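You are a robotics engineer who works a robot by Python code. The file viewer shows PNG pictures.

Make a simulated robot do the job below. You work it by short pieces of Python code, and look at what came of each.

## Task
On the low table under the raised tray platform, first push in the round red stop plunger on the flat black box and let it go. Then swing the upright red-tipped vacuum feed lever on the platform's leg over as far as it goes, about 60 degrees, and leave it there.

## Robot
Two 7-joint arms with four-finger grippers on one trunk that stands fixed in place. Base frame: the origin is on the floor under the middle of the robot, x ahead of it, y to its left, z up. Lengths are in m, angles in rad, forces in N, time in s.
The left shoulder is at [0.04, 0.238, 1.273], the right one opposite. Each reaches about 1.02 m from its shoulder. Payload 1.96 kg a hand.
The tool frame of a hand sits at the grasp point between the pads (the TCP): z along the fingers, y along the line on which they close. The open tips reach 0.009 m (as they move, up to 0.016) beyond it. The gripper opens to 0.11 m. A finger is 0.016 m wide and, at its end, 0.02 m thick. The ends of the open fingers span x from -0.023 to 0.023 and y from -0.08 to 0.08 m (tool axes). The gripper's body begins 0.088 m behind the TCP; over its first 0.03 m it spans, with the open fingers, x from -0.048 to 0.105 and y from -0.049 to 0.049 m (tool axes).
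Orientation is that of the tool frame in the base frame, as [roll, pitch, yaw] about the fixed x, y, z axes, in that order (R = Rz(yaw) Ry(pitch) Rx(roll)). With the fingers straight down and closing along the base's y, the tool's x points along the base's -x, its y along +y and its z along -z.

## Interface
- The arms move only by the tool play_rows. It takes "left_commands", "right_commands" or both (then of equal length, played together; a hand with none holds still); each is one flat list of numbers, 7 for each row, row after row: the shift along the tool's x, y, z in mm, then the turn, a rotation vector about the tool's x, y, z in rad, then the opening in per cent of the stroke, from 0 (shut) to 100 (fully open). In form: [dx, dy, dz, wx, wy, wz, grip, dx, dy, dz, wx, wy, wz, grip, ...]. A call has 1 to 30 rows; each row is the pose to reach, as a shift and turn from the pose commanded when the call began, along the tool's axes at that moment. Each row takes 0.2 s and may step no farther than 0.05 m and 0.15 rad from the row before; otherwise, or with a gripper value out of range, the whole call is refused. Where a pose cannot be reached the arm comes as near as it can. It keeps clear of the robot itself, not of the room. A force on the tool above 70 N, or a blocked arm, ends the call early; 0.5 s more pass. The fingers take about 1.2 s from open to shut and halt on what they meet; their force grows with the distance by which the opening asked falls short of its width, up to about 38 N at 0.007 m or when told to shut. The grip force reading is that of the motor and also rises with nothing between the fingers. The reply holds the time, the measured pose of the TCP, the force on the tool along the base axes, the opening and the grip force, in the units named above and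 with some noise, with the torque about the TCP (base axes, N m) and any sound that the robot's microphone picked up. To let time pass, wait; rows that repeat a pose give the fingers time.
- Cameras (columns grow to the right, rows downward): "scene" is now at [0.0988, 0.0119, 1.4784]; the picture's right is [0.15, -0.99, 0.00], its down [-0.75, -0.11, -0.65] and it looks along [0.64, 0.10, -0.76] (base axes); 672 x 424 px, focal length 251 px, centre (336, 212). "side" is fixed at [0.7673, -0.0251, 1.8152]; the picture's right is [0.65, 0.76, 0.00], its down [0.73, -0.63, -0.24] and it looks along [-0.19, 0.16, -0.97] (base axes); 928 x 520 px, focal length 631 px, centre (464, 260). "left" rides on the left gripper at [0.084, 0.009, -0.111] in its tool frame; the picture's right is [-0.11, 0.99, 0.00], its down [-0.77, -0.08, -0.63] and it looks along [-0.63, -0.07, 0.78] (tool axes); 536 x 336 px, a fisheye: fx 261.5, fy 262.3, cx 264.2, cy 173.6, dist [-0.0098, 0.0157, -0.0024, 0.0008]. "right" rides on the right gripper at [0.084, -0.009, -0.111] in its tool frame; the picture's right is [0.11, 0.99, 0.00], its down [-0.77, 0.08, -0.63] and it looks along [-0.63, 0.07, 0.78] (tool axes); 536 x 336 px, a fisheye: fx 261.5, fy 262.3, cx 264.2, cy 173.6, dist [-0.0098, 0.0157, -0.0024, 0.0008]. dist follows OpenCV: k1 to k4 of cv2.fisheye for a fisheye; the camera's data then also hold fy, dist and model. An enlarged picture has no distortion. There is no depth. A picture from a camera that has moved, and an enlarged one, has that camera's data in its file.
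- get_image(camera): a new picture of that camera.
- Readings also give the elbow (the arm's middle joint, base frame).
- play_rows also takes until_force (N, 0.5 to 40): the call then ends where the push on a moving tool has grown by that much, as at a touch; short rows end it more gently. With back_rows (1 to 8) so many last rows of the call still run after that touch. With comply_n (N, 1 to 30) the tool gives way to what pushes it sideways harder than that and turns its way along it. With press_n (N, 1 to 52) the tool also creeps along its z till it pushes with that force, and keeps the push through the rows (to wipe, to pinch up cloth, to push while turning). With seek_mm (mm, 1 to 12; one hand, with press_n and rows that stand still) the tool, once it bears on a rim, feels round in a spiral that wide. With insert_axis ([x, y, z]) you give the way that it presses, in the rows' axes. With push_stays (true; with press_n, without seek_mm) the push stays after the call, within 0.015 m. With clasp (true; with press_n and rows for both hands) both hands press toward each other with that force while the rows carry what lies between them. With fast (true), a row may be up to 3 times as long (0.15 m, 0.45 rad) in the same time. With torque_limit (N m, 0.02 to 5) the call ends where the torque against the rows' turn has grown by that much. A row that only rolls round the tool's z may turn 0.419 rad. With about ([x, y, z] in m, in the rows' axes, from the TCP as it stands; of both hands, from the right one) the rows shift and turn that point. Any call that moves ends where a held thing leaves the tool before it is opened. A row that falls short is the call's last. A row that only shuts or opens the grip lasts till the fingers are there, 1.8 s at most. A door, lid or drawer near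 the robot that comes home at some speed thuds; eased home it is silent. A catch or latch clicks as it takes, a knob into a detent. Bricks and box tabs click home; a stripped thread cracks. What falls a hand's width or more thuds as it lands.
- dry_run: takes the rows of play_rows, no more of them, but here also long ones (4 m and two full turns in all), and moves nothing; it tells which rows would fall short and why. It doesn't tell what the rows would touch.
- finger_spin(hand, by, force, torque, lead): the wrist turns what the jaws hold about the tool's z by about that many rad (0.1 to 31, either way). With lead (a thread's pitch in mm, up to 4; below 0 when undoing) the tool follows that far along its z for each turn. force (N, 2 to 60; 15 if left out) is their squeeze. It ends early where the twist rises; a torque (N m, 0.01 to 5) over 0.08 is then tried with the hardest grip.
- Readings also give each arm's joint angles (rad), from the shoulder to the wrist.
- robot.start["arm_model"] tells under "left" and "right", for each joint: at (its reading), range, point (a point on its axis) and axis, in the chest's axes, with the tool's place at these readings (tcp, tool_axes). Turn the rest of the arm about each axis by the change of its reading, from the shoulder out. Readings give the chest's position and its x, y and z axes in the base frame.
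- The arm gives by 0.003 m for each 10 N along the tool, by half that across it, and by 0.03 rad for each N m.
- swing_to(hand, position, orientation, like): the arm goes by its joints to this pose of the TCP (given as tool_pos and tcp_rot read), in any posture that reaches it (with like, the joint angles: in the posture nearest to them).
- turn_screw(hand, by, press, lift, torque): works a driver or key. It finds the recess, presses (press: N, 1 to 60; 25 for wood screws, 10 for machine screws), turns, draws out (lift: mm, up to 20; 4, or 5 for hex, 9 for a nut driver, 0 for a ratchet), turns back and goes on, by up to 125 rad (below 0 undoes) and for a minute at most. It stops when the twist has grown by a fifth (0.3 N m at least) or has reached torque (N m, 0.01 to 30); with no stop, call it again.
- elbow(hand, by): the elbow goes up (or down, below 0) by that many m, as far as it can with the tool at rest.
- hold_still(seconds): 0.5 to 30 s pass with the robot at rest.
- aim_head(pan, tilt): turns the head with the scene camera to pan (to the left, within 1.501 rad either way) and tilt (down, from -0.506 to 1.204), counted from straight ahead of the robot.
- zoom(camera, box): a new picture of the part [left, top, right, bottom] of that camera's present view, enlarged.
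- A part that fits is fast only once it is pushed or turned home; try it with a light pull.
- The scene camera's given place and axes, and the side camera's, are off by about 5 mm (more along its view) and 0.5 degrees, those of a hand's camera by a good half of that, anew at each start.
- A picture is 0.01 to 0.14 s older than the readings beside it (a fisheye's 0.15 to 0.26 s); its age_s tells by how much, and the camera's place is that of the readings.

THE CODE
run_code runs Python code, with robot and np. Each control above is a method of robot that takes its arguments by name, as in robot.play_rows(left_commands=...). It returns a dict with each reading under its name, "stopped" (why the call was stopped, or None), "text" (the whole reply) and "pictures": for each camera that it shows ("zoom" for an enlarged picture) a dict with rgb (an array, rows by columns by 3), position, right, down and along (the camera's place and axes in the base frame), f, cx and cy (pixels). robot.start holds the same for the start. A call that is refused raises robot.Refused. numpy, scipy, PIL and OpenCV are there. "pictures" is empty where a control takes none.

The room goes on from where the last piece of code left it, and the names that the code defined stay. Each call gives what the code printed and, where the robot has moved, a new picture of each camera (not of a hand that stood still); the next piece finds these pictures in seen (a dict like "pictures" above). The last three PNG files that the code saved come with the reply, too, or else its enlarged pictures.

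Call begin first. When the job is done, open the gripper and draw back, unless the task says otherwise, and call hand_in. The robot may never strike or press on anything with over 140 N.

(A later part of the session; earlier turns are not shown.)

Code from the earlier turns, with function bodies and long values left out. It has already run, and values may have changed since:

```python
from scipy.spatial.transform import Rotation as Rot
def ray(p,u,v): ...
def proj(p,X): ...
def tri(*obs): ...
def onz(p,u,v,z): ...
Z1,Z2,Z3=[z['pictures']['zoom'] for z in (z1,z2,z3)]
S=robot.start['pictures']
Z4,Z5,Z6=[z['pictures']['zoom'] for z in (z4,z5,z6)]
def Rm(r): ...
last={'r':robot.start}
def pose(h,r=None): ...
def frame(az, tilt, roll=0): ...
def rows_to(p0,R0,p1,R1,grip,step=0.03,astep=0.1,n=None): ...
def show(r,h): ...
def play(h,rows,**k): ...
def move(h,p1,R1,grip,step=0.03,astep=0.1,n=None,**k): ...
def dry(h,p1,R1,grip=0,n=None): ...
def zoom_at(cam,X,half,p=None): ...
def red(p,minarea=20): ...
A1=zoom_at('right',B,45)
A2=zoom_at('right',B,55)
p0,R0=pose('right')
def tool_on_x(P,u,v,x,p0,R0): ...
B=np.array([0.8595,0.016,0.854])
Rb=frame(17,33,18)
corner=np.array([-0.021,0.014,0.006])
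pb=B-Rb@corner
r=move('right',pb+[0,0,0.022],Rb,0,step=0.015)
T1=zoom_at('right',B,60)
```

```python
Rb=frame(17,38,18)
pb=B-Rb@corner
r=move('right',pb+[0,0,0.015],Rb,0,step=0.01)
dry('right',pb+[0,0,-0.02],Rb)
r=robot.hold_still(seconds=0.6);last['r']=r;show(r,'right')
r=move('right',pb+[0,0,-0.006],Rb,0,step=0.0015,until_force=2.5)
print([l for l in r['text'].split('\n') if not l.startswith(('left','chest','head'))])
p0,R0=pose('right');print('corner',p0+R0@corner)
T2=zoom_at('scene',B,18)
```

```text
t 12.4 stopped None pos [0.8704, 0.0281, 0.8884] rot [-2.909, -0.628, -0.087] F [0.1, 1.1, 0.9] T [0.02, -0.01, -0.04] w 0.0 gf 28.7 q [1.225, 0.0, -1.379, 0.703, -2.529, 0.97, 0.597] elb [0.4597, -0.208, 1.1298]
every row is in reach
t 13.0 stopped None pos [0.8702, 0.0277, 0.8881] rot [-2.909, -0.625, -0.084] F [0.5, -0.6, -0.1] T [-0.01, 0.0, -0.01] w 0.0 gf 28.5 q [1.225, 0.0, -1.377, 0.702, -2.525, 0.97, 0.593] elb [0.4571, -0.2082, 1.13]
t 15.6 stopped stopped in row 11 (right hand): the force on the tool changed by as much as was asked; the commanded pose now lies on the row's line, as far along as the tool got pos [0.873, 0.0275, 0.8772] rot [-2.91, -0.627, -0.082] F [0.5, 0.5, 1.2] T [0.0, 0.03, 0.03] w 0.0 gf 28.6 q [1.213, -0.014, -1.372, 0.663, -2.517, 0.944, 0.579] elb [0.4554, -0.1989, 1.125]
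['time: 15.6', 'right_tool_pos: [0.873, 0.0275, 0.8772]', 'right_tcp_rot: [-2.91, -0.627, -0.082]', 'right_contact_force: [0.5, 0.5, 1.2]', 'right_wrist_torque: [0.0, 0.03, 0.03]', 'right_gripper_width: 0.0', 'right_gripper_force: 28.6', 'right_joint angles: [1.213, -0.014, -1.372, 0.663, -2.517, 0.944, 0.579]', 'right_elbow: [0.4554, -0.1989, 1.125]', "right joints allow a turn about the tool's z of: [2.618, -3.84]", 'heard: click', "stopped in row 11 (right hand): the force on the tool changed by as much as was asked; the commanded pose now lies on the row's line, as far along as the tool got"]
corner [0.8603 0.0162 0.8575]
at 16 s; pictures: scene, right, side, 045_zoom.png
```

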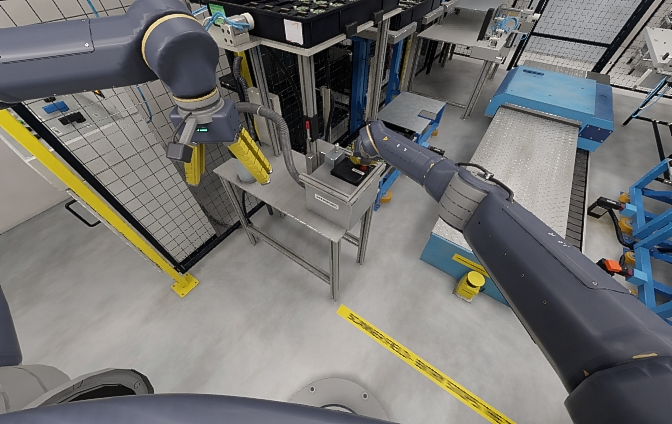

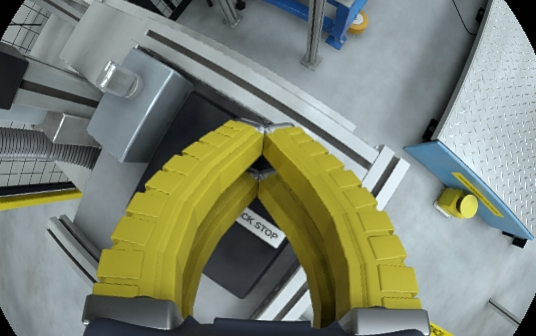

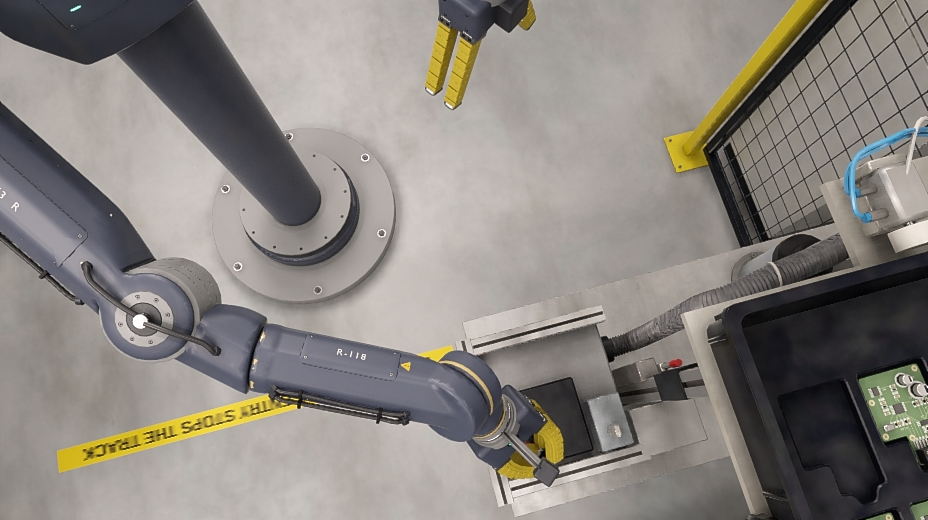

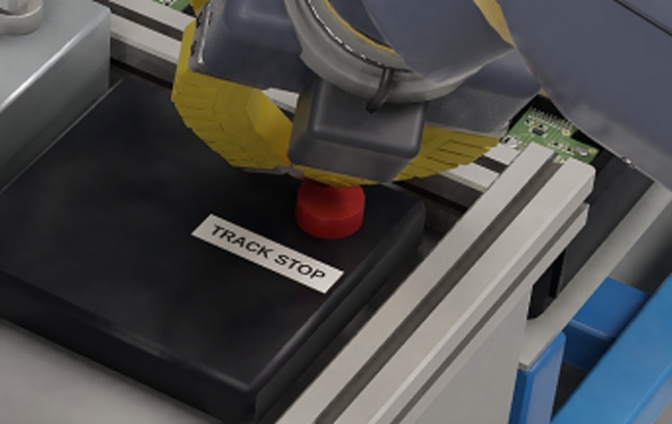

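```python
def heard(r): return [l for l in r['text'].split('\n') if l.startswith('heard')]
r=robot.hold_still(seconds=0.5);last['r']=r;show(r,'right')
def shift(h,d,grip,n=1,hold=0,**k):
    p0,R0=pose(h);dl=R0.T@np.array(d,float)*1000;rows=[]
    for i in range(1,n+1): rows+=list(dl*i/n)+[0,0,0,grip]
    rows+=rows[-7:]*hold
    r=play(h,[float(x) for x in rows],**k);return r
for i in range(8):
    r=shift('right',[0,0,-0.0012],0,hold=3)
    print(r['right_tool_pos'],r['right_contact_force'],heard(r),r['stopped'],[l for l in r['text'].split('\n') if 'mean' in l])
    if r['right_contact_force'][2]>8: break
T2=zoom_at('scene',B,18)
```

```text
t 16.1 stopped None pos [0.873, 0.0275, 0.8772] rot [-2.91, -0.627, -0.082] F [1.2, -0.4, 1.9] T [-0.01, 0.01, 0.05] w 0.0 gf 29.0 q [1.213, -0.014, -1.372, 0.663, -2.517, 0.944, 0.579] elb [0.4554, -0.1989, 1.125]
[0.8734, 0.0273, 0.8769] [-0.5, -0.8, 3.7] [] None ['left_mean force: [-0.14, -0.19, -0.19]', 'right_mean force: [0.64, 0.19, 2.67]']
[0.8738, 0.0267, 0.8764] [0.7, 0.3, 3.9] ['heard: click'] None ['left_mean force: [0.05, -0.08, 0.2]', 'right_mean force: [0.74, -0.59, 3.07]']
[0.8724, 0.0268, 0.8754] [-0.3, -0.4, 3.9] [] None ['left_mean force: [0.45, 0.17, 0.22]', 'right_mean force: [0.4, -0.16, 3.5]']
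[0.8725, 0.027, 0.8739] [1.0, -0.8, 4.2] [] None ['left_mean force: [-0.03, -0.09, -0.37]', 'right_mean force: [0.78, -0.51, 3.63]']
[0.8724, 0.0268, 0.8735] [2.6, -0.1, 5.4] [] None ['left_mean force: [-0.16, 0.12, -0.14]', 'right_mean force: [1.61, -0.47, 5.58]']
[0.8734, 0.0263, 0.8728] [2.6, -0.2, 6.3] [] None ['left_mean force: [-0.04, 0.01, 0.21]', 'right_mean force: [2.35, 0.25, 6.19]']
[0.8734, 0.0265, 0.8723] [2.1, -0.4, 8.5] [] None ['left_mean force: [-0.05, -0.03, 0.18]', 'right_mean force: [3.45, -0.78, 7.58]']
at 22 s; pictures: scene, right, side, 056_zoom.png
```

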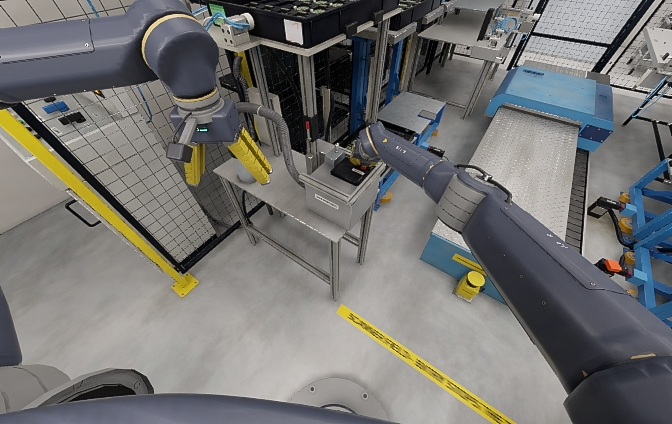

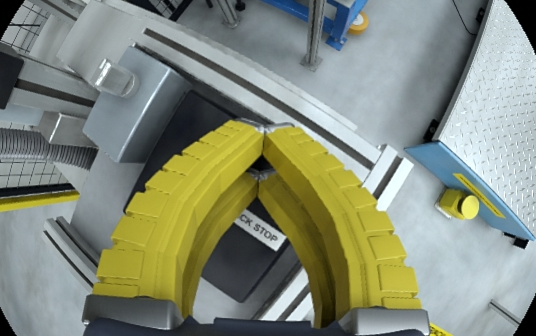

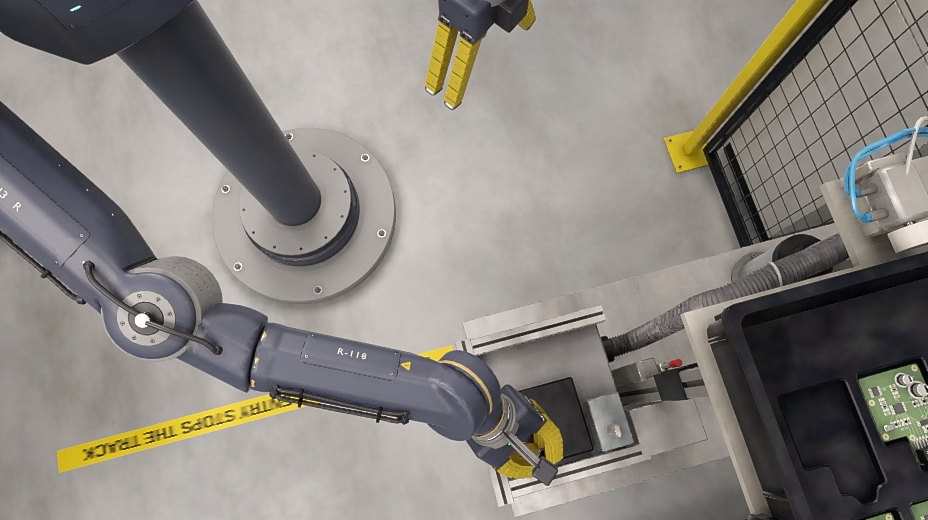

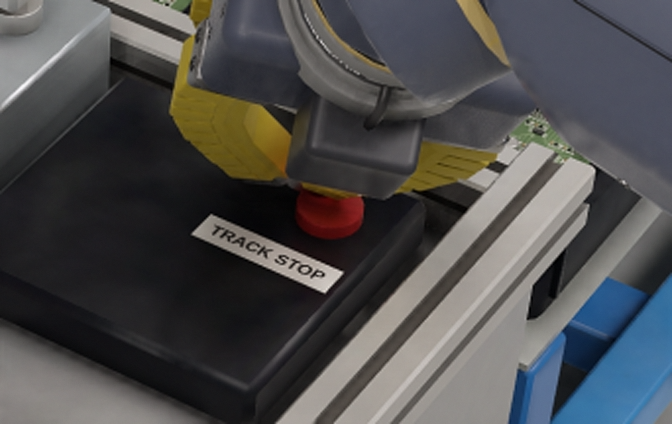

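```python
r=shift('right',[0,0,-0.002],0,n=2,hold=3)
print(r['right_tool_pos'],r['right_contact_force'],heard(r),r['stopped'],[l for l in r['text'].split('\n') if 'mean' in l])
T2=zoom_at('scene',B,18)
r=shift('right',[0,0,0.035],0,n=7,hold=2)
print(r['right_tool_pos'],r['right_contact_force'],heard(r),r['stopped'])
T2=zoom_at('scene',B,18)
```

```text
[0.8742, 0.0273, 0.8722] [3.1, -0.7, 11.1] [] None ['left_mean force: [0.43, -0.07, -0.25]', 'right_mean force: [2.87, -0.77, 10.39]']
[0.8724, 0.0269, 0.9016] [-0.1, 0.3, 0.5] [] None
at 25 s; pictures: scene, right, side, 060_zoom.png, 063_zoom.png
```

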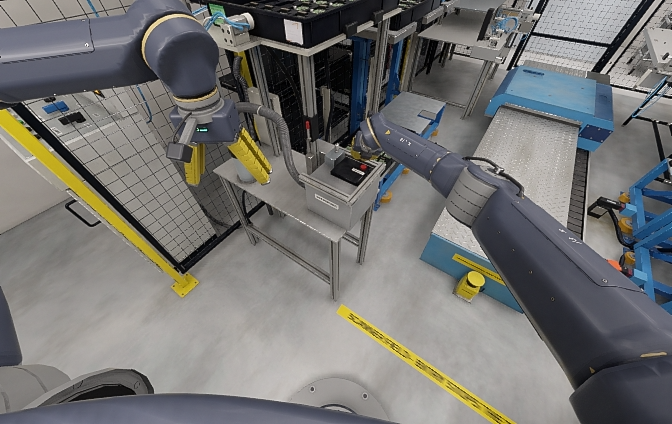

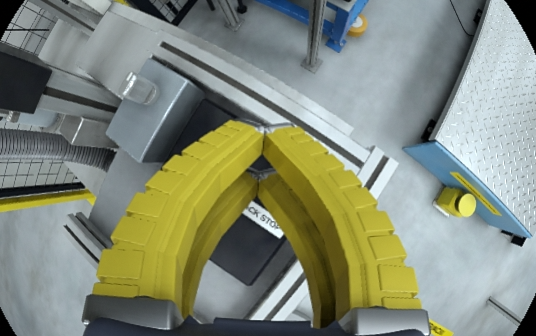

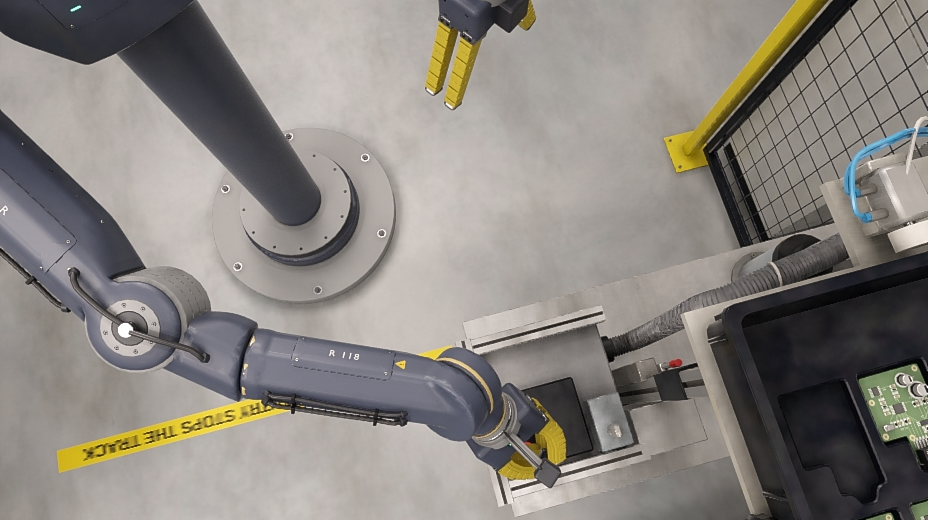

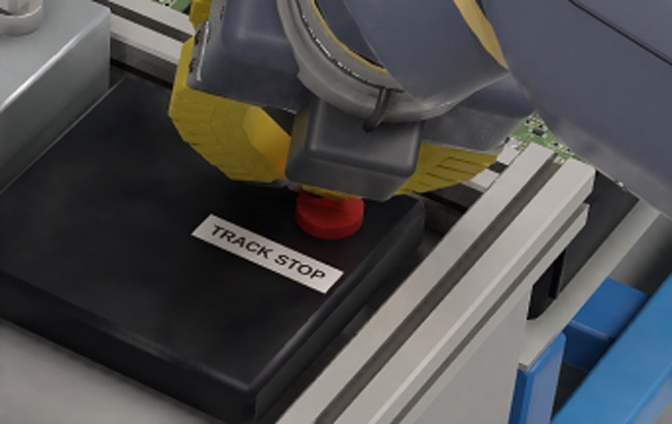

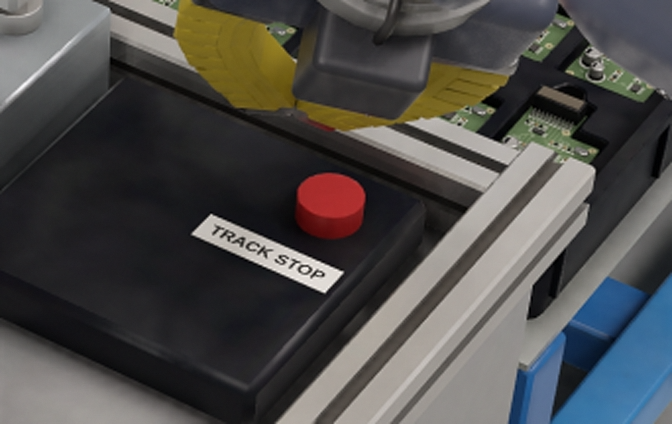

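```python
r=move('right',[0.80,-0.02,1.0],frame(17,38,0),0)
r=move('right',[0.66,-0.10,1.05],frame(40,70,0),100)
L=np.array([0.894,0.233,0.97])
p0,R0=pose('left')
r=move('left',p0+[0.04,0,0],frame(75,0),100,n=14)
r=move('left',p0+[0.08,0,0],frame(-10,10),100,n=12)
dry('left',[0.70,0.27,1.0],frame(-10,75),100)
```

```text
t 27.0 stopped None pos [0.7996, -0.0204, 1.0015] rot [3.141, -0.663, 0.298] F [1.0, 0.6, -0.5] T [-0.02, -0.03, 0.01] w 0.0 gf 28.6 q [1.395, 0.311, -1.522, 1.356, -2.585, 1.257, 0.541] elb [0.465, -0.3435, 1.2002]
t 28.9 stopped None pos [0.6593, -0.0999, 1.0484] rot [3.139, -1.22, 0.703] F [-0.4, 0.1, -0.1] T [0.03, -0.02, 0.01] w 0.11 gf 0.4 q [0.929, 0.784, -1.119, 2.032, -2.85, 0.761, 0.513] elb [0.3166, -0.5287, 1.0851]
t 31.0 stopped None pos [0.4674, 0.2733, 1.1337] rot [-3.141, 0.0, 2.591] F [0.5, -1.1, 0.3] T [-0.03, 0.01, -0.02] w 0.1101 gf 0.1 q [2.377, 0.787, -2.395, 2.162, -1.574, 1.347, -3.012] elb [0.2836, 0.5343, 1.4926]
Traceback (most recent call last):
  File "code14", line 7, in <module>
    r=move('left',p0+[0.08,0,0],frame(-10,10),100,n=12)
  File "code5", line 22, in move
    p0,R0=pose(h);r=play(h,rows_to(p0,R0,p1,R1,grip,step,astep,n),**k);show(r,h);return r
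                    ~~~~^^^^^^^^^^^^^^^^^^^^^^^^^^^^^^^^^^^^^^^^^^^^^^
  File "code5", line 20, in play
    r=robot.play_rows(**{h+'_commands':rows},**k);last['r']=r;return r
Refused: row 1 steps farther than a row can; nothing moved
at 31 s; pictures: scene, right, left, side
```

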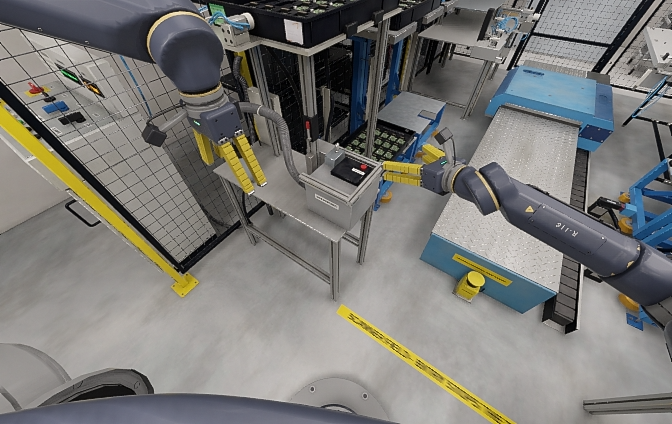

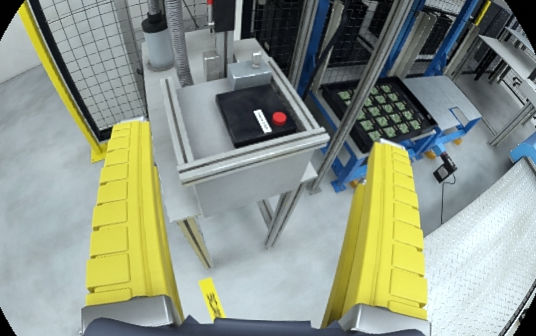

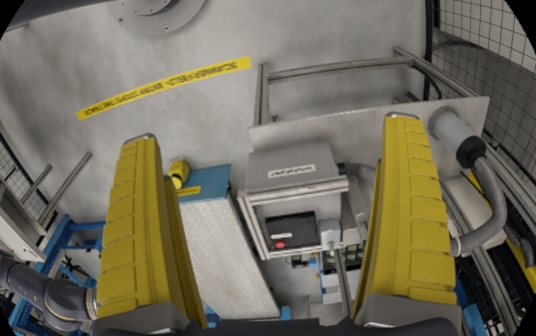

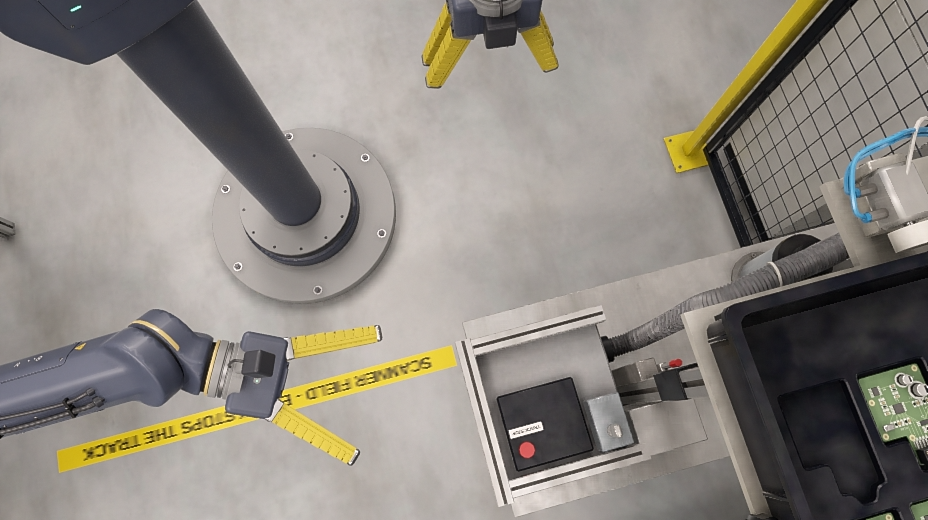

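```python
r=robot.hold_still(seconds=0.5);last['r']=r
p0,R0=pose('left')
r=move('left',p0,frame(250,0),100)
r=move('left',p0+[0.04,0,0],frame(350,5),100)
dry('left',[0.70,0.27,1.0],frame(-10,75),100)
```

```text
t 35.5 stopped None pos [0.4657, 0.2744, 1.1339] rot [-3.139, -0.002, -1.918] F [-0.2, 0.3, -0.3] T [-0.05, 0.03, 0.01] w 0.1101 gf 0.0 q [2.208, 0.885, -2.145, 2.164, -1.733, 1.566, -1.253] elb [0.2923, 0.5626, 1.4379]
t 39.4 stopped None pos [0.507, 0.2731, 1.1332] rot [-3.139, -0.084, -0.173] F [0.1, -1.0, -0.1] T [-0.01, 0.01, 0.01] w 0.1101 gf 0.1 q [2.114, 0.888, -2.042, 2.094, -1.838, 1.59, 0.471] elb [0.306, 0.5629, 1.4135]
left hand would fall short: row 6, 7, 8, 9 (row 6: joint 5 at its end (1 is at the shoulder); short by 0.009 m and 0.052 rad; another posture of the arm reaches the last pose)
at 39 s; pictures: scene, left, side
```

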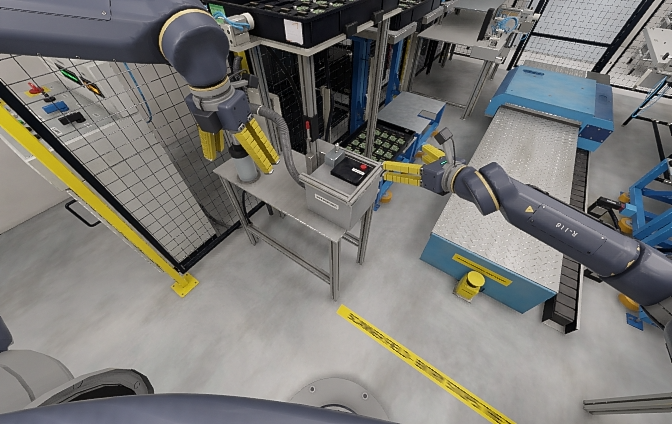

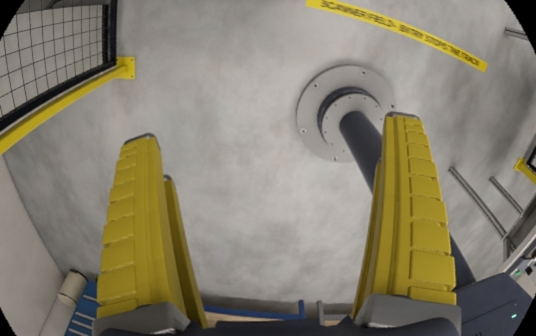

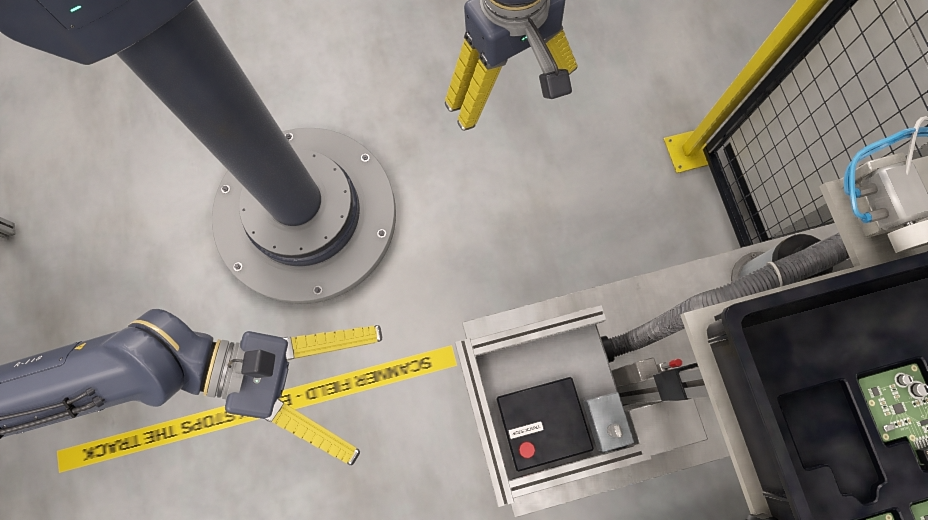

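```python
from scipy.optimize import least_squares
AM=robot.start['arm_model'];CH=np.array([0.0006,-0.0006,1.2738])
def fk(h,q,pts=False):
    m=AM[h];R=np.eye(3);t=np.zeros(3);P=[]
    for i in range(7):
        p=np.array(m['point'][i]);a=np.array(m['axis'][i]);a=a/np.linalg.norm(a)
        P.append(R@p+t+CH)
        Ri=Rot.from_rotvec(a*(q[i]-m['at'][i])).as_matrix()
        t=R@(p-Ri@p)+t;R=R@Ri
    pos=R@np.array(m['tcp'])+t+CH;Rt=R@np.array(m['tool_axes']).T
    return (pos,Rt,P) if pts else (pos,Rt)
print(fk('left',last['r']['left_joint angles']),pose('left'))
def ik(h,p,R,q0,w=0.003):
    rg=np.array(AM[h]['range']);q0=np.clip(q0,rg[:,0]+.02,rg[:,1]-.02)
    def f(q):
        a,b=fk(h,q);return np.r_[a-p,0.3*Rot.from_matrix(R.T@b).as_rotvec(),w*(q-q0)]
    s=least_squares(f,q0,bounds=(rg[:,0]+.01,rg[:,1]-.01));return s.x,np.linalg.norm(s.fun[:6])
rng=np.random.default_rng(0)
for az,tl,P in [(-15,85,[0.72,0.28,1.0]),(-15,85,[0.89,0.233,0.99]),(-10,60,[0.89,0.233,0.99])]:
    print(az,tl,P)
    rg=np.array(AM['left']['range'])
    for k in range(10):
        q0=np.array(last['r']['left_joint angles']) if k==0 else np.r_[1.2,0.6,-1,1.5,rng.uniform(-2.5,2.5,3)]
        q,e=ik('left',np.array(P),frame(az,tl),q0)
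        if e<0.002: print(q.round(2),fk('left',q,True)[2][3].round(2))
```

```text
(array([0.5081, 0.2726, 1.1336]), array([[ 0.9818, -0.1709,  0.0828],
       [-0.1705, -0.9853, -0.0107],
       [ 0.0835, -0.0036, -0.9965]])) (array([0.507 , 0.2731, 1.1332]), array([[ 0.9816, -0.1719,  0.0831],
       [-0.1715, -0.9851, -0.0119],
       [ 0.0839, -0.0026, -0.9965]]))
-15 85 [0.72, 0.28, 1.0]
[ 0.29  0.43 -0.18  1.84 -2.85  0.63 -0.1 ] [0.19 0.42 0.9 ]
[ 0.4   0.68 -0.51  1.84  0.15 -0.53 -2.25] [0.2  0.5  0.96]
[ 0.29  0.43 -0.18  1.84 -2.85  0.62 -0.1 ] [0.19 0.42 0.9 ]
[ 0.84  0.94 -1.25  1.84  2.4   0.71  1.55] [0.26 0.58 1.09]
[ 0.32  0.52 -0.28  1.84  0.47 -0.57 -2.72] [0.19 0.45 0.91]
[ 1.7   0.73 -2.56  1.84 -0.34 -1.28 -0.23] [0.38 0.52 1.29]
[ 0.29  0.43 -0.17  1.84 -2.85  0.63 -0.11] [0.19 0.42 0.9 ]
[ 0.58  0.85 -0.85  1.84 -0.2  -0.58 -1.67] [0.23 0.55 1.03]
[ 0.29  0.43 -0.18  1.84 -2.85  0.63 -0.1 ] [0.19 0.42 0.9 ]
[ 0.28  0.21  0.06  1.84  0.85 -0.8   2.99] [0.19 0.33 0.87]
-15 85 [0.89, 0.233, 0.99]
[ 0.73  0.38 -0.54  1.22 -2.85  0.3   0.18] [0.34 0.38 0.98]
[ 0.87  0.52 -0.92  1.22  2.76  0.29  1.17] [0.36 0.43 1.03]
[ 0.8   0.46 -0.75  1.22  0.06 -0.27 -2.26] [0.35 0.41 1.01]
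[ 0.89  0.53 -0.97  1.22 -0.29 -0.3  -1.73] [0.36 0.44 1.04]
[ 1.29  0.59 -1.8   1.22  2.22  0.62  2.19] [0.41 0.46 1.16]
[ 1.03  0.59 -1.28  1.22 -0.54 -0.4  -1.19] [0.38 0.46 1.08]
[ 1.12  0.6  -1.46  1.22 -0.6  -0.47 -0.97] [0.39 0.46 1.11]
[ 0.86  0.51 -0.92  1.22  2.78  0.29  1.15] [0.36 0.43 1.03]
[ 0.73  0.38 -0.54  1.22 -2.85  0.3   0.18] [0.34 0.38 0.98]
[ 0.88  0.53 -0.96  1.21 -0.28 -0.3  -1.74] [0.36 0.44 1.04]
-10 60 [0.89, 0.233, 0.99]
[ 1.34  0.58 -1.62  1.26 -2.8   0.65  0.96] [0.42 0.45 1.19]
[ 1.74  0.39 -2.5   1.26  0.21 -0.44 -0.78] [0.46 0.39 1.32]
[ 1.03  0.51 -0.99  1.26  0.74 -0.86 -2.3 ] [0.39 0.43 1.08]
[ 1.04  0.52 -1.01  1.26  0.73 -0.85 -2.28] [0.39 0.43 1.09]
[ 1.76  0.37 -2.56  1.26  0.17 -0.44 -0.69] [0.46 0.38 1.33]
[ 1.03  0.51 -1.    1.25 -2.85  0.86  0.39] [0.39 0.43 1.09]
[ 1.44  0.57 -1.81  1.26 -2.81  0.6   1.15] [0.43 0.45 1.21]
[ 1.04  0.52 -1.01  1.26 -2.85  0.86  0.4 ] [0.39 0.43 1.09]
[ 0.81 -0.14  0.32  1.26  0.44 -1.22  2.99] [0.38 0.19 0.99]
at 39 s; pictures: none, as the robot has not moved
```

```python
print('fence post',onz(S['side'],685,155,0),onz(S['side'],742,245,0))
qL=np.array([1.03,0.51,-0.99,1.26,0.74,-0.86,-2.3])
qs=qL
for az,tl,P in [(-10,65,[0.89,0.233,0.99]),(-10,65,[0.76,0.25,1.0]),(-10,65,[0.62,0.27,1.02])]:
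    qs,e=ik('left',np.array(P),frame(az,tl),qs);print(qs.round(2),e,fk('left',qs,True)[2][3].round(2))
qc=np.array(last['r']['left_joint angles'])
for s in np.linspace(0,1,11):
    p,R,P=fk('left',qc+(qs-qc)*s,True);print(p.round(2),P[3].round(2),R[:,2].round(2))
```

```text
fence post [0.6152 1.0122 0.    ] [0.9291 0.9327 0.    ]
[ 0.98  0.51 -0.95  1.28  0.6  -0.77 -2.27] 1.3313251258635511e-05 [0.38 0.43 1.07]
[ 0.77  0.72 -0.86  1.79  0.56 -1.05 -2.04] 3.8491174703708295e-05 [0.3  0.51 1.04]
[ 0.57  0.93 -0.78  2.23  0.55 -1.26 -1.82] 2.9319299667279867e-05 [0.22 0.58 1.05]
[0.51 0.27 1.13] [0.31 0.56 1.42] [ 0.08 -0.01 -1.  ]
[0.49 0.19 1.12] [0.32 0.56 1.38] [ 0.   -0.33 -0.94]
[0.47 0.11 1.13] [0.34 0.56 1.34] [-0.06 -0.63 -0.78]
[0.47 0.06 1.16] [0.34 0.56 1.3 ] [-0.06 -0.85 -0.52]
[0.49 0.03 1.2 ] [0.34 0.56 1.25] [ 0.02 -0.97 -0.25]
[0.52 0.03 1.23] [0.33 0.57 1.21] [ 0.2  -0.98 -0.01]
[0.56 0.05 1.24] [0.32 0.57 1.17] [ 0.43 -0.89  0.14]
[0.61 0.1  1.22] [0.3  0.57 1.14] [ 0.66 -0.73  0.15]
[0.64 0.15 1.17] [0.28 0.57 1.1 ] [ 0.84 -0.54  0.03]
[0.64 0.21 1.1 ] [0.25 0.57 1.07] [ 0.92 -0.34 -0.18]
[0.62 0.27 1.02] [0.22 0.58 1.05] [ 0.89 -0.16 -0.42]
at 39 s; pictures: none, as the robot has not moved
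```

```python
r=move('right',[0.62,-0.24,1.05],frame(40,65,0),100)
eul=lambda R:[float(x) for x in Rot.from_matrix(R).as_euler('xyz')]
r=robot.swing_to(hand='left',position=[0.62,0.27,1.02],orientation=eul(frame(-10,65)),like=[float(x) for x in qs]);last['r']=r;show(r,'left')
C0=zoom_at('left',L,70)
r=move('left',[0.73,0.24,1.02],frame(-10,70),100)
C1=zoom_at('left',L,70)
```

```text
t 40.9 stopped None pos [0.622, -0.2409, 1.0489] rot [3.14, -1.136, 0.703] F [0.7, 0.7, -0.4] T [0.0, 0.01, 0.04] w 0.1095 gf 0.0 q [0.986, 1.129, -1.197, 2.079, -2.424, 0.527, 0.346] elb [0.228, -0.6256, 1.165]
t 45.9 stopped None pos [0.6197, 0.2711, 1.0191] rot [-3.138, -1.134, -0.179] F [-0.2, 0.6, -0.4] T [-0.01, -0.04, 0.02] w 0.1101 gf 0.3 q [0.586, 0.93, -0.794, 2.236, 0.555, -1.258, -1.813] elb [0.2153, 0.5774, 1.0471]
t 47.1 stopped None pos [0.7314, 0.2391, 1.0221] rot [3.141, -1.221, -0.17] F [-1.0, 0.0, -0.4] T [-0.01, 0.0, -0.02] w 0.1101 gf 0.1 q [0.728, 0.74, -0.846, 1.92, 0.443, -1.084, -1.929] elb [0.2837, 0.5175, 1.0324]
at 47 s; pictures: scene, right, left, side, 078_zoom.png, 081_zoom.png
```

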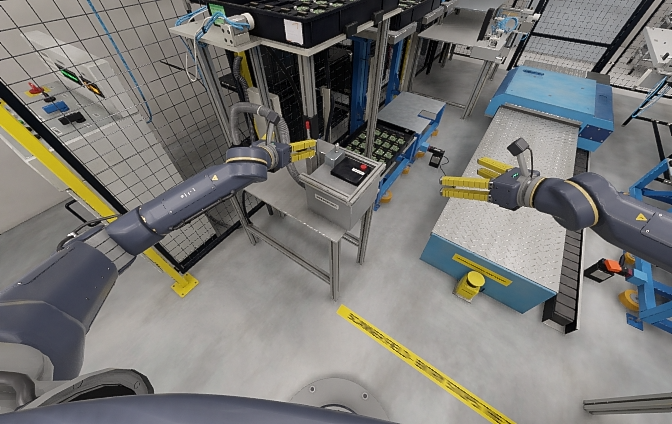

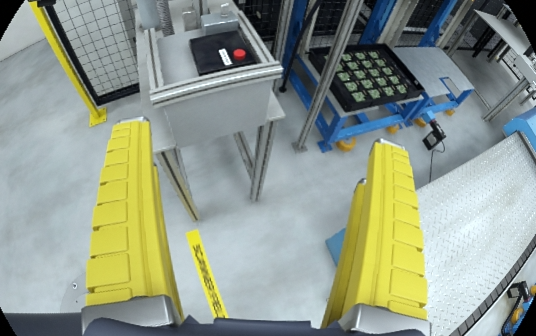

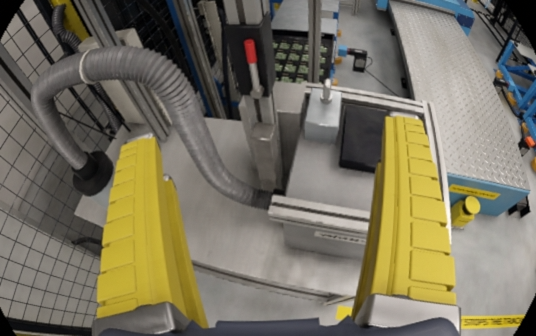

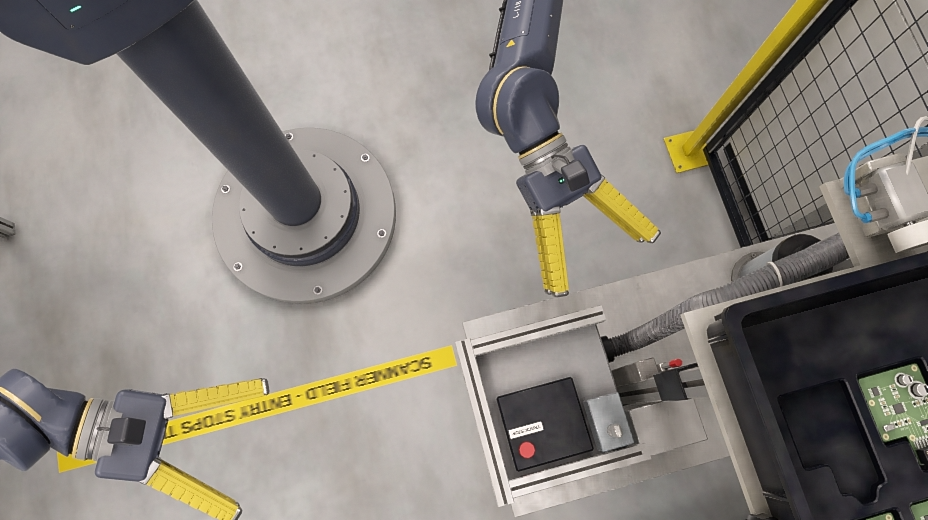

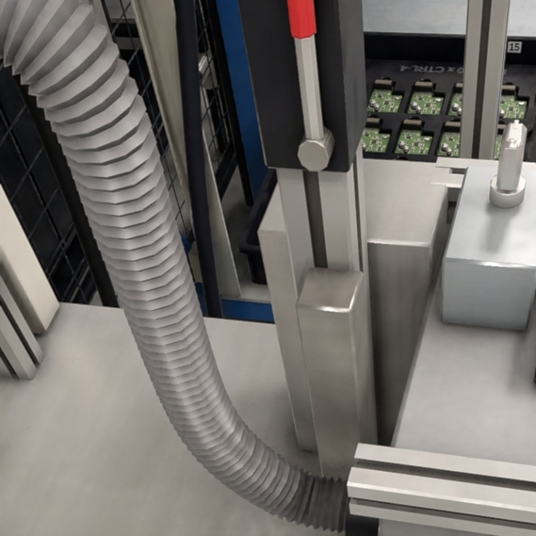

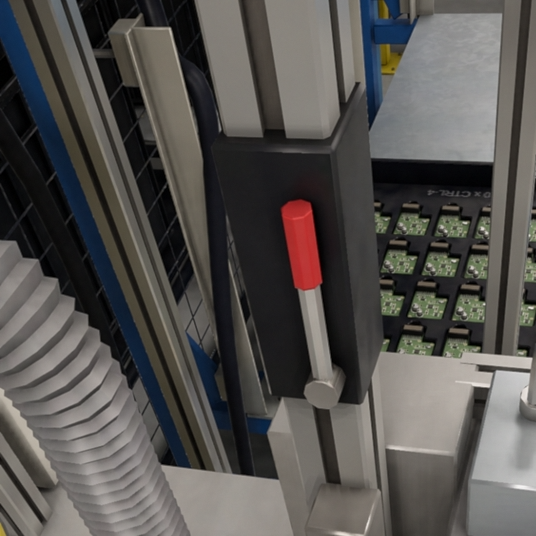

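```python
Lw1=robot.get_image(camera='left')['pictures']['left']
r=move('left',[0.79,0.17,1.02],frame(15,75),100)
C2=zoom_at('left',L,70)
Lw2=robot.get_image(camera='left')['pictures']['left']
```

```text
t 48.6 stopped None pos [0.7884, 0.1685, 1.019] rot [3.134, -1.314, 0.268] F [-0.3, 0.7, 0.7] T [-0.02, 0.0, 0.05] w 0.1101 gf 0.0 q [0.726, 0.29, -0.773, 1.658, 0.038, -1.508, -1.658] elb [0.3457, 0.3413, 0.9652]
at 49 s; pictures: scene, left, side, 086_zoom.png
```

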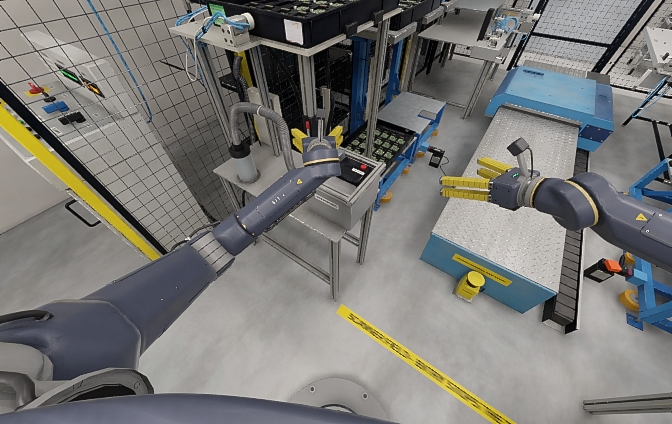

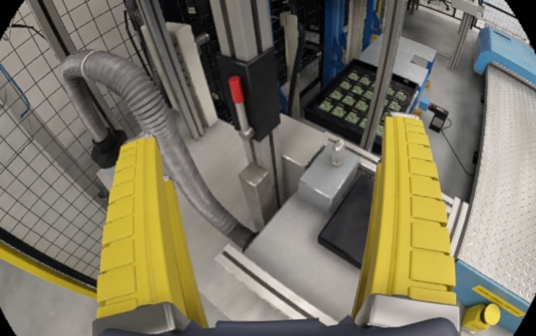

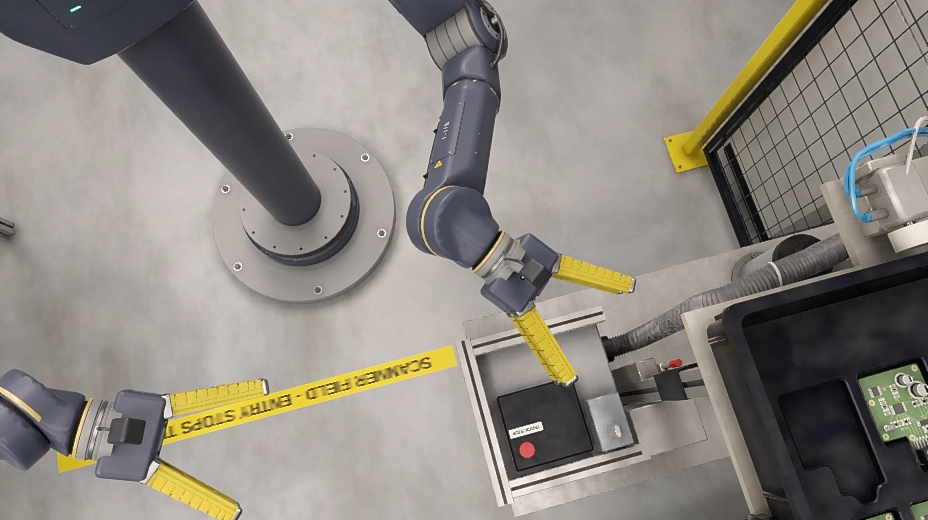

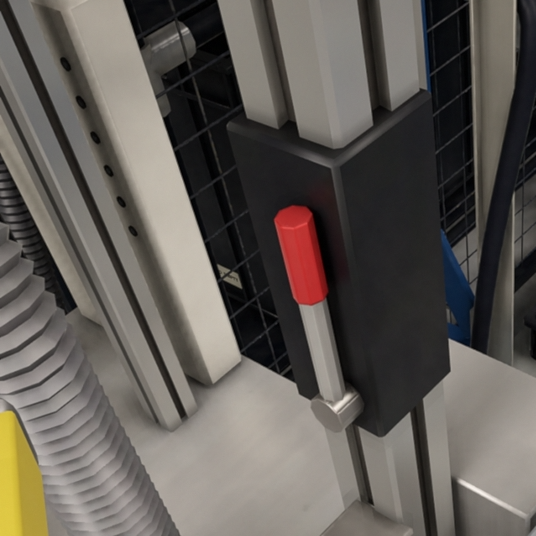

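```python
tip,e=tri((C1,296,209),(C2,293,215),(Z3,270,371));print('tip',tip,e)
print(tri((C1,296,209),(C2,293,215)),tri((C1,296,209),(C2,293,215),(Z6,513,160)))
hub,e=tri((C0,312,155),(C1,321,395),(C2,327,415),(Z3,284,250));print('hub front',hub,e)
bl,e=tri((C1,212,147),(C2,228,127));print('blk top left',bl,e)
br,e=tri((C1,331,147),(C2,338,160));print('blk top right',br,e)
bb,e=tri((C1,361,84),(C2,429,94));print('blk top back',bb,e)
bbr,e=tri((C0,350,171),(C1,361,403),(C2,381,436));print('blk bottom right',bbr,e)
av=np.array([0.444,0.896,0]);av/=np.linalg.norm(av);bv=np.array([av[1],-av[0],0]);up=np.array([0,0,1.])
def tb(X): d=np.array(X)-hub;return np.array([d@av,d@bv,X[2]])
for n,X in dict(tip=tip,bl=bl,br=br,bb=bb,bbr=bbr).items(): print(n,tb(X))
# hose centre line: side view points against left camera curve
hl=np.array([(85,66),(110,63),(135,64),(158,73),(175,91),(188,115),(199,140),(210,165),(226,185),(245,196),(265,201)],float)
hl=np.concatenate([np.linspace(hl[i],hl[i+1],12) for i in range(len(hl)-1)])
for uv in [(775,272),(745,287),(720,296),(700,303),(680,315),(660,328),(640,338),(620,346)]:
    best=min(((tri((S['side'],*uv),(Lw1,*w))) for w in hl),key=lambda t:t[1][0])
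    print(uv,tb(best[0]),best[1])
hl2=np.array([(88,66),(110,70),(130,83),(146,103),(160,128),(175,155),(190,185),(210,208),(235,232)],float)
hl2=np.concatenate([np.linspace(hl2[i],hl2[i+1],12) for i in range(len(hl2)-1)])
for w in hl[::12]:
    best=min(((tri((Lw2,*u),(Lw1,*w))) for u in hl2),key=lambda t:t[1][0])
    print(w,tb(best[0]),best[1])
```

```text
tip [0.9006 0.2279 0.9945] [0.0053, 0.0004, 0.0052]
(array([0.8908, 0.2236, 1.0016]), [0.0, 0.0]) (array([0.8933, 0.2254, 1.0006]), [0.002, 0.0009, 0.0028])
hub front [0.891  0.2279 0.9269] [0.0035, 0.0026, 0.0006, 0.0065]
blk top left [0.9082 0.2445 1.0155] [0.0003, 0.0003]
blk top right [0.8944 0.2101 1.0153] [0.0001, 0.0001]
blk top back [0.9263 0.1939 1.0156] [0.0002, 0.0002]
blk bottom right [0.8915 0.2093 0.9174] [0.002, 0.0012, 0.0009]
tip [0.0043 0.0086 0.9945]
bl [0.0225 0.008  1.0155]
br [-0.0144  0.0109  1.0153]
bb [-0.0148  0.0467  1.0156]
bbr [-0.0164  0.0087  0.9174]
(775, 272) [ 0.146 -0.075  1.035] [0.0001, 0.0001]
(745, 287) [ 0.106  -0.0671  1.028 ] [0.0003, 0.0003]
(720, 296) [ 0.0753 -0.0647  1.0179] [0.0, 0.0]
(700, 303) [ 0.0564 -0.0644  0.9968] [0.0003, 0.0003]
(680, 315) [ 0.0544 -0.0612  0.9192] [0.0, 0.0]
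(660, 328) [ 0.0558 -0.0567  0.8133] [0.0005, 0.0005]
(640, 338) [ 0.0365 -0.0523  0.7596] [0.0001, 0.0001]
(620, 346) [ 0.006  -0.049   0.7382] [0.0002, 0.0002]
[85. 66.] [ 0.1351 -0.0817  1.0385] [0.0011, 0.0011]
[110.  63.] [ 0.1052 -0.075   1.0351] [0.0002, 0.0002]
[135.  64.] [ 0.0822 -0.0678  1.0261] [0.0002, 0.0002]
[158.  73.] [ 0.0638 -0.064   1.011 ] [0.0002, 0.0002]
[175.  91.] [ 0.0549 -0.0625  0.986 ] [0.0004, 0.0004]
[188. 115.] [ 0.0524 -0.0625  0.9526] [0.0005, 0.0005]
[199. 140.] [ 0.0541 -0.0619  0.9081] [0.0005, 0.0005]
[210. 165.] [ 0.0557 -0.0623  0.8513] [0.0005, 0.0005]
[226. 185.] [ 0.0504 -0.0563  0.7872] [0.0007, 0.0007]
[245. 196.] [ 0.0267 -0.0519  0.7484] [0.0003, 0.0003]
at 49 s; pictures: none, as the robot has not moved
```

```python
O=np.array([0.8922,0.2248,0.0])
def W(a,b,z): return O+a*av+b*bv+z*up
def tb(X): d=np.array(X)-O;return np.array([d@av,d@bv,X[2]])
azb=np.degrees(np.arctan2(bv[1],bv[0]));print(azb)
Rl=frame(azb+3,90)
q=np.array(last['r']['left_joint angles'])
for P in [W(-.07,-.12,1.01),W(-.045,-.01,1.008),W(-.08,-.01,1.0),W(-.11,-.01,0.98)]:
    q,e=ik('left',P,Rl,q);print(P,q.round(2),round(e,4),fk('left',q,True)[2][3].round(2))
print(tb(pose('left')[0]))
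dry('left',W(-.07,-.12,1.01),Rl,100)
r=move('left',W(-.07,-.12,1.01),Rl,100,astep=0.07)
dry('left',W(-.045,-.01,1.008),Rl,100)
```

```text
-26.360058207353113
[0.7536 0.2154 1.01  ] [ 0.62  0.7  -0.82  1.7  -0.28 -0.35 -1.79] 0.0001 [0.26 0.51 1.  ]
[0.8633 0.1889 1.008 ] [ 0.81  0.51 -0.87  1.29 -0.34 -0.15 -1.85] 0.0 [0.34 0.43 1.02]
[0.8477 0.1576 1.    ] [ 0.78  0.48 -0.86  1.35 -0.35 -0.22 -1.84] 0.0 [0.34 0.42 1.  ]
[0.8344 0.1307 0.98  ] [ 0.72  0.43 -0.83  1.37 -0.39 -0.25 -1.86] 0.0 [0.33 0.4  0.98]
[-0.0965 -0.068   1.019 ]
every row is in reach
t 51.2 stopped None pos [0.7538, 0.2169, 1.0098] rot [3.127, -1.565, -0.395] F [-0.4, 0.6, -0.3] T [0.0, 0.04, 0.02] w 0.1101 gf 0.4 q [0.654, 0.73, -0.878, 1.702, -0.33, -0.365, -1.695] elb [0.2666, 0.5145, 1.0088]
every row is in reach
at 51 s; pictures: scene, left, side
```

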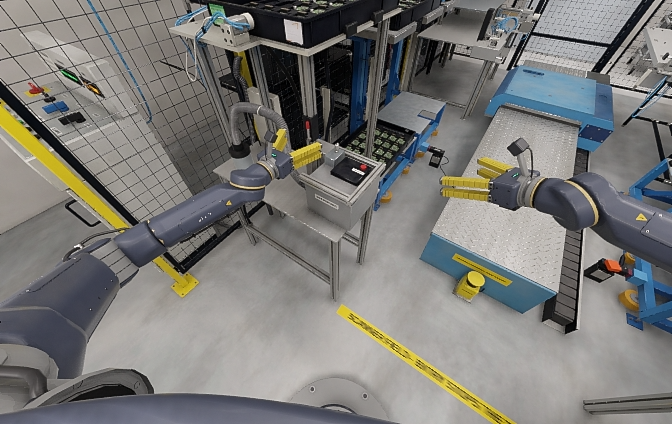

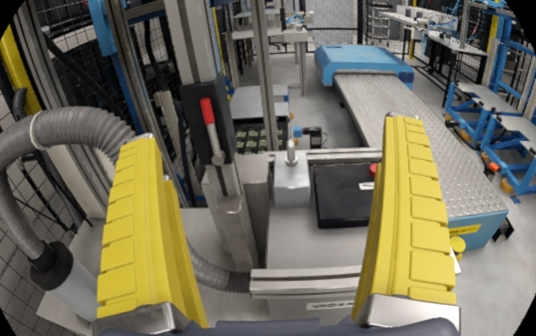

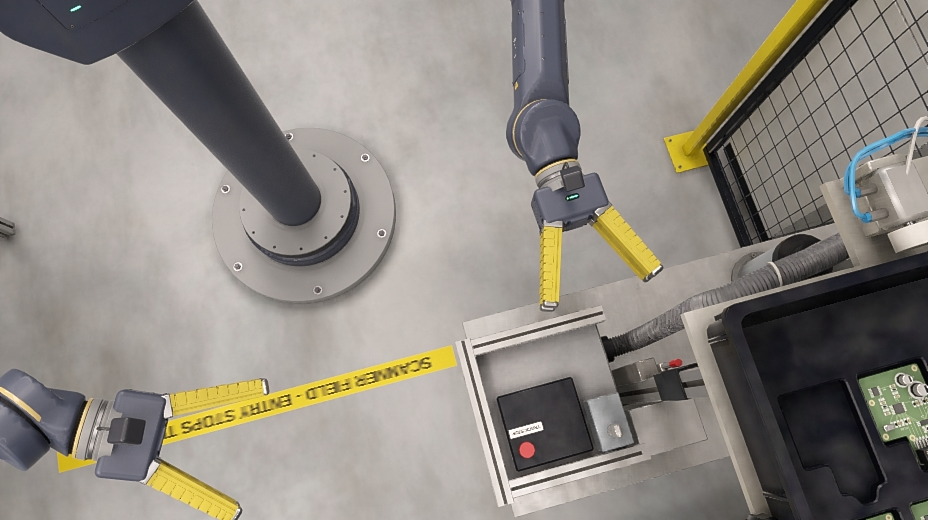

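```python
def mv(P,R=None,grip=100,step=0.02,**k):
    R=Rl if R is None else R
    r=move('left',P,R,grip,step=step,**k);print('  table coords',tb(r['left_tool_pos']),heard(r),[l for l in r['text'].split('\n') if 'left_mean' in l]);return r
r=mv(W(-.062,-.035,1.008),step=0.012,until_force=4)
D1=zoom_at('side',W(0,-.02,1.0),45)
D2=zoom_at('left',W(0,-.01,0.98),70)
```

```text
t 55.1 stopped None pos [0.8334, 0.1864, 1.009] rot [1.264, -1.569, 1.466] F [0.4, -0.7, 0.6] T [0.01, -0.01, 0.05] w 0.1101 gf 0.1 q [0.785, 0.565, -0.908, 1.421, -0.391, -0.244, -1.717] elb [0.3258, 0.4526, 1.0116]
  table coords [-0.0605 -0.0356  1.009 ] [] []
at 55 s; pictures: scene, left, side, 095_zoom.png, 097_zoom.png
```

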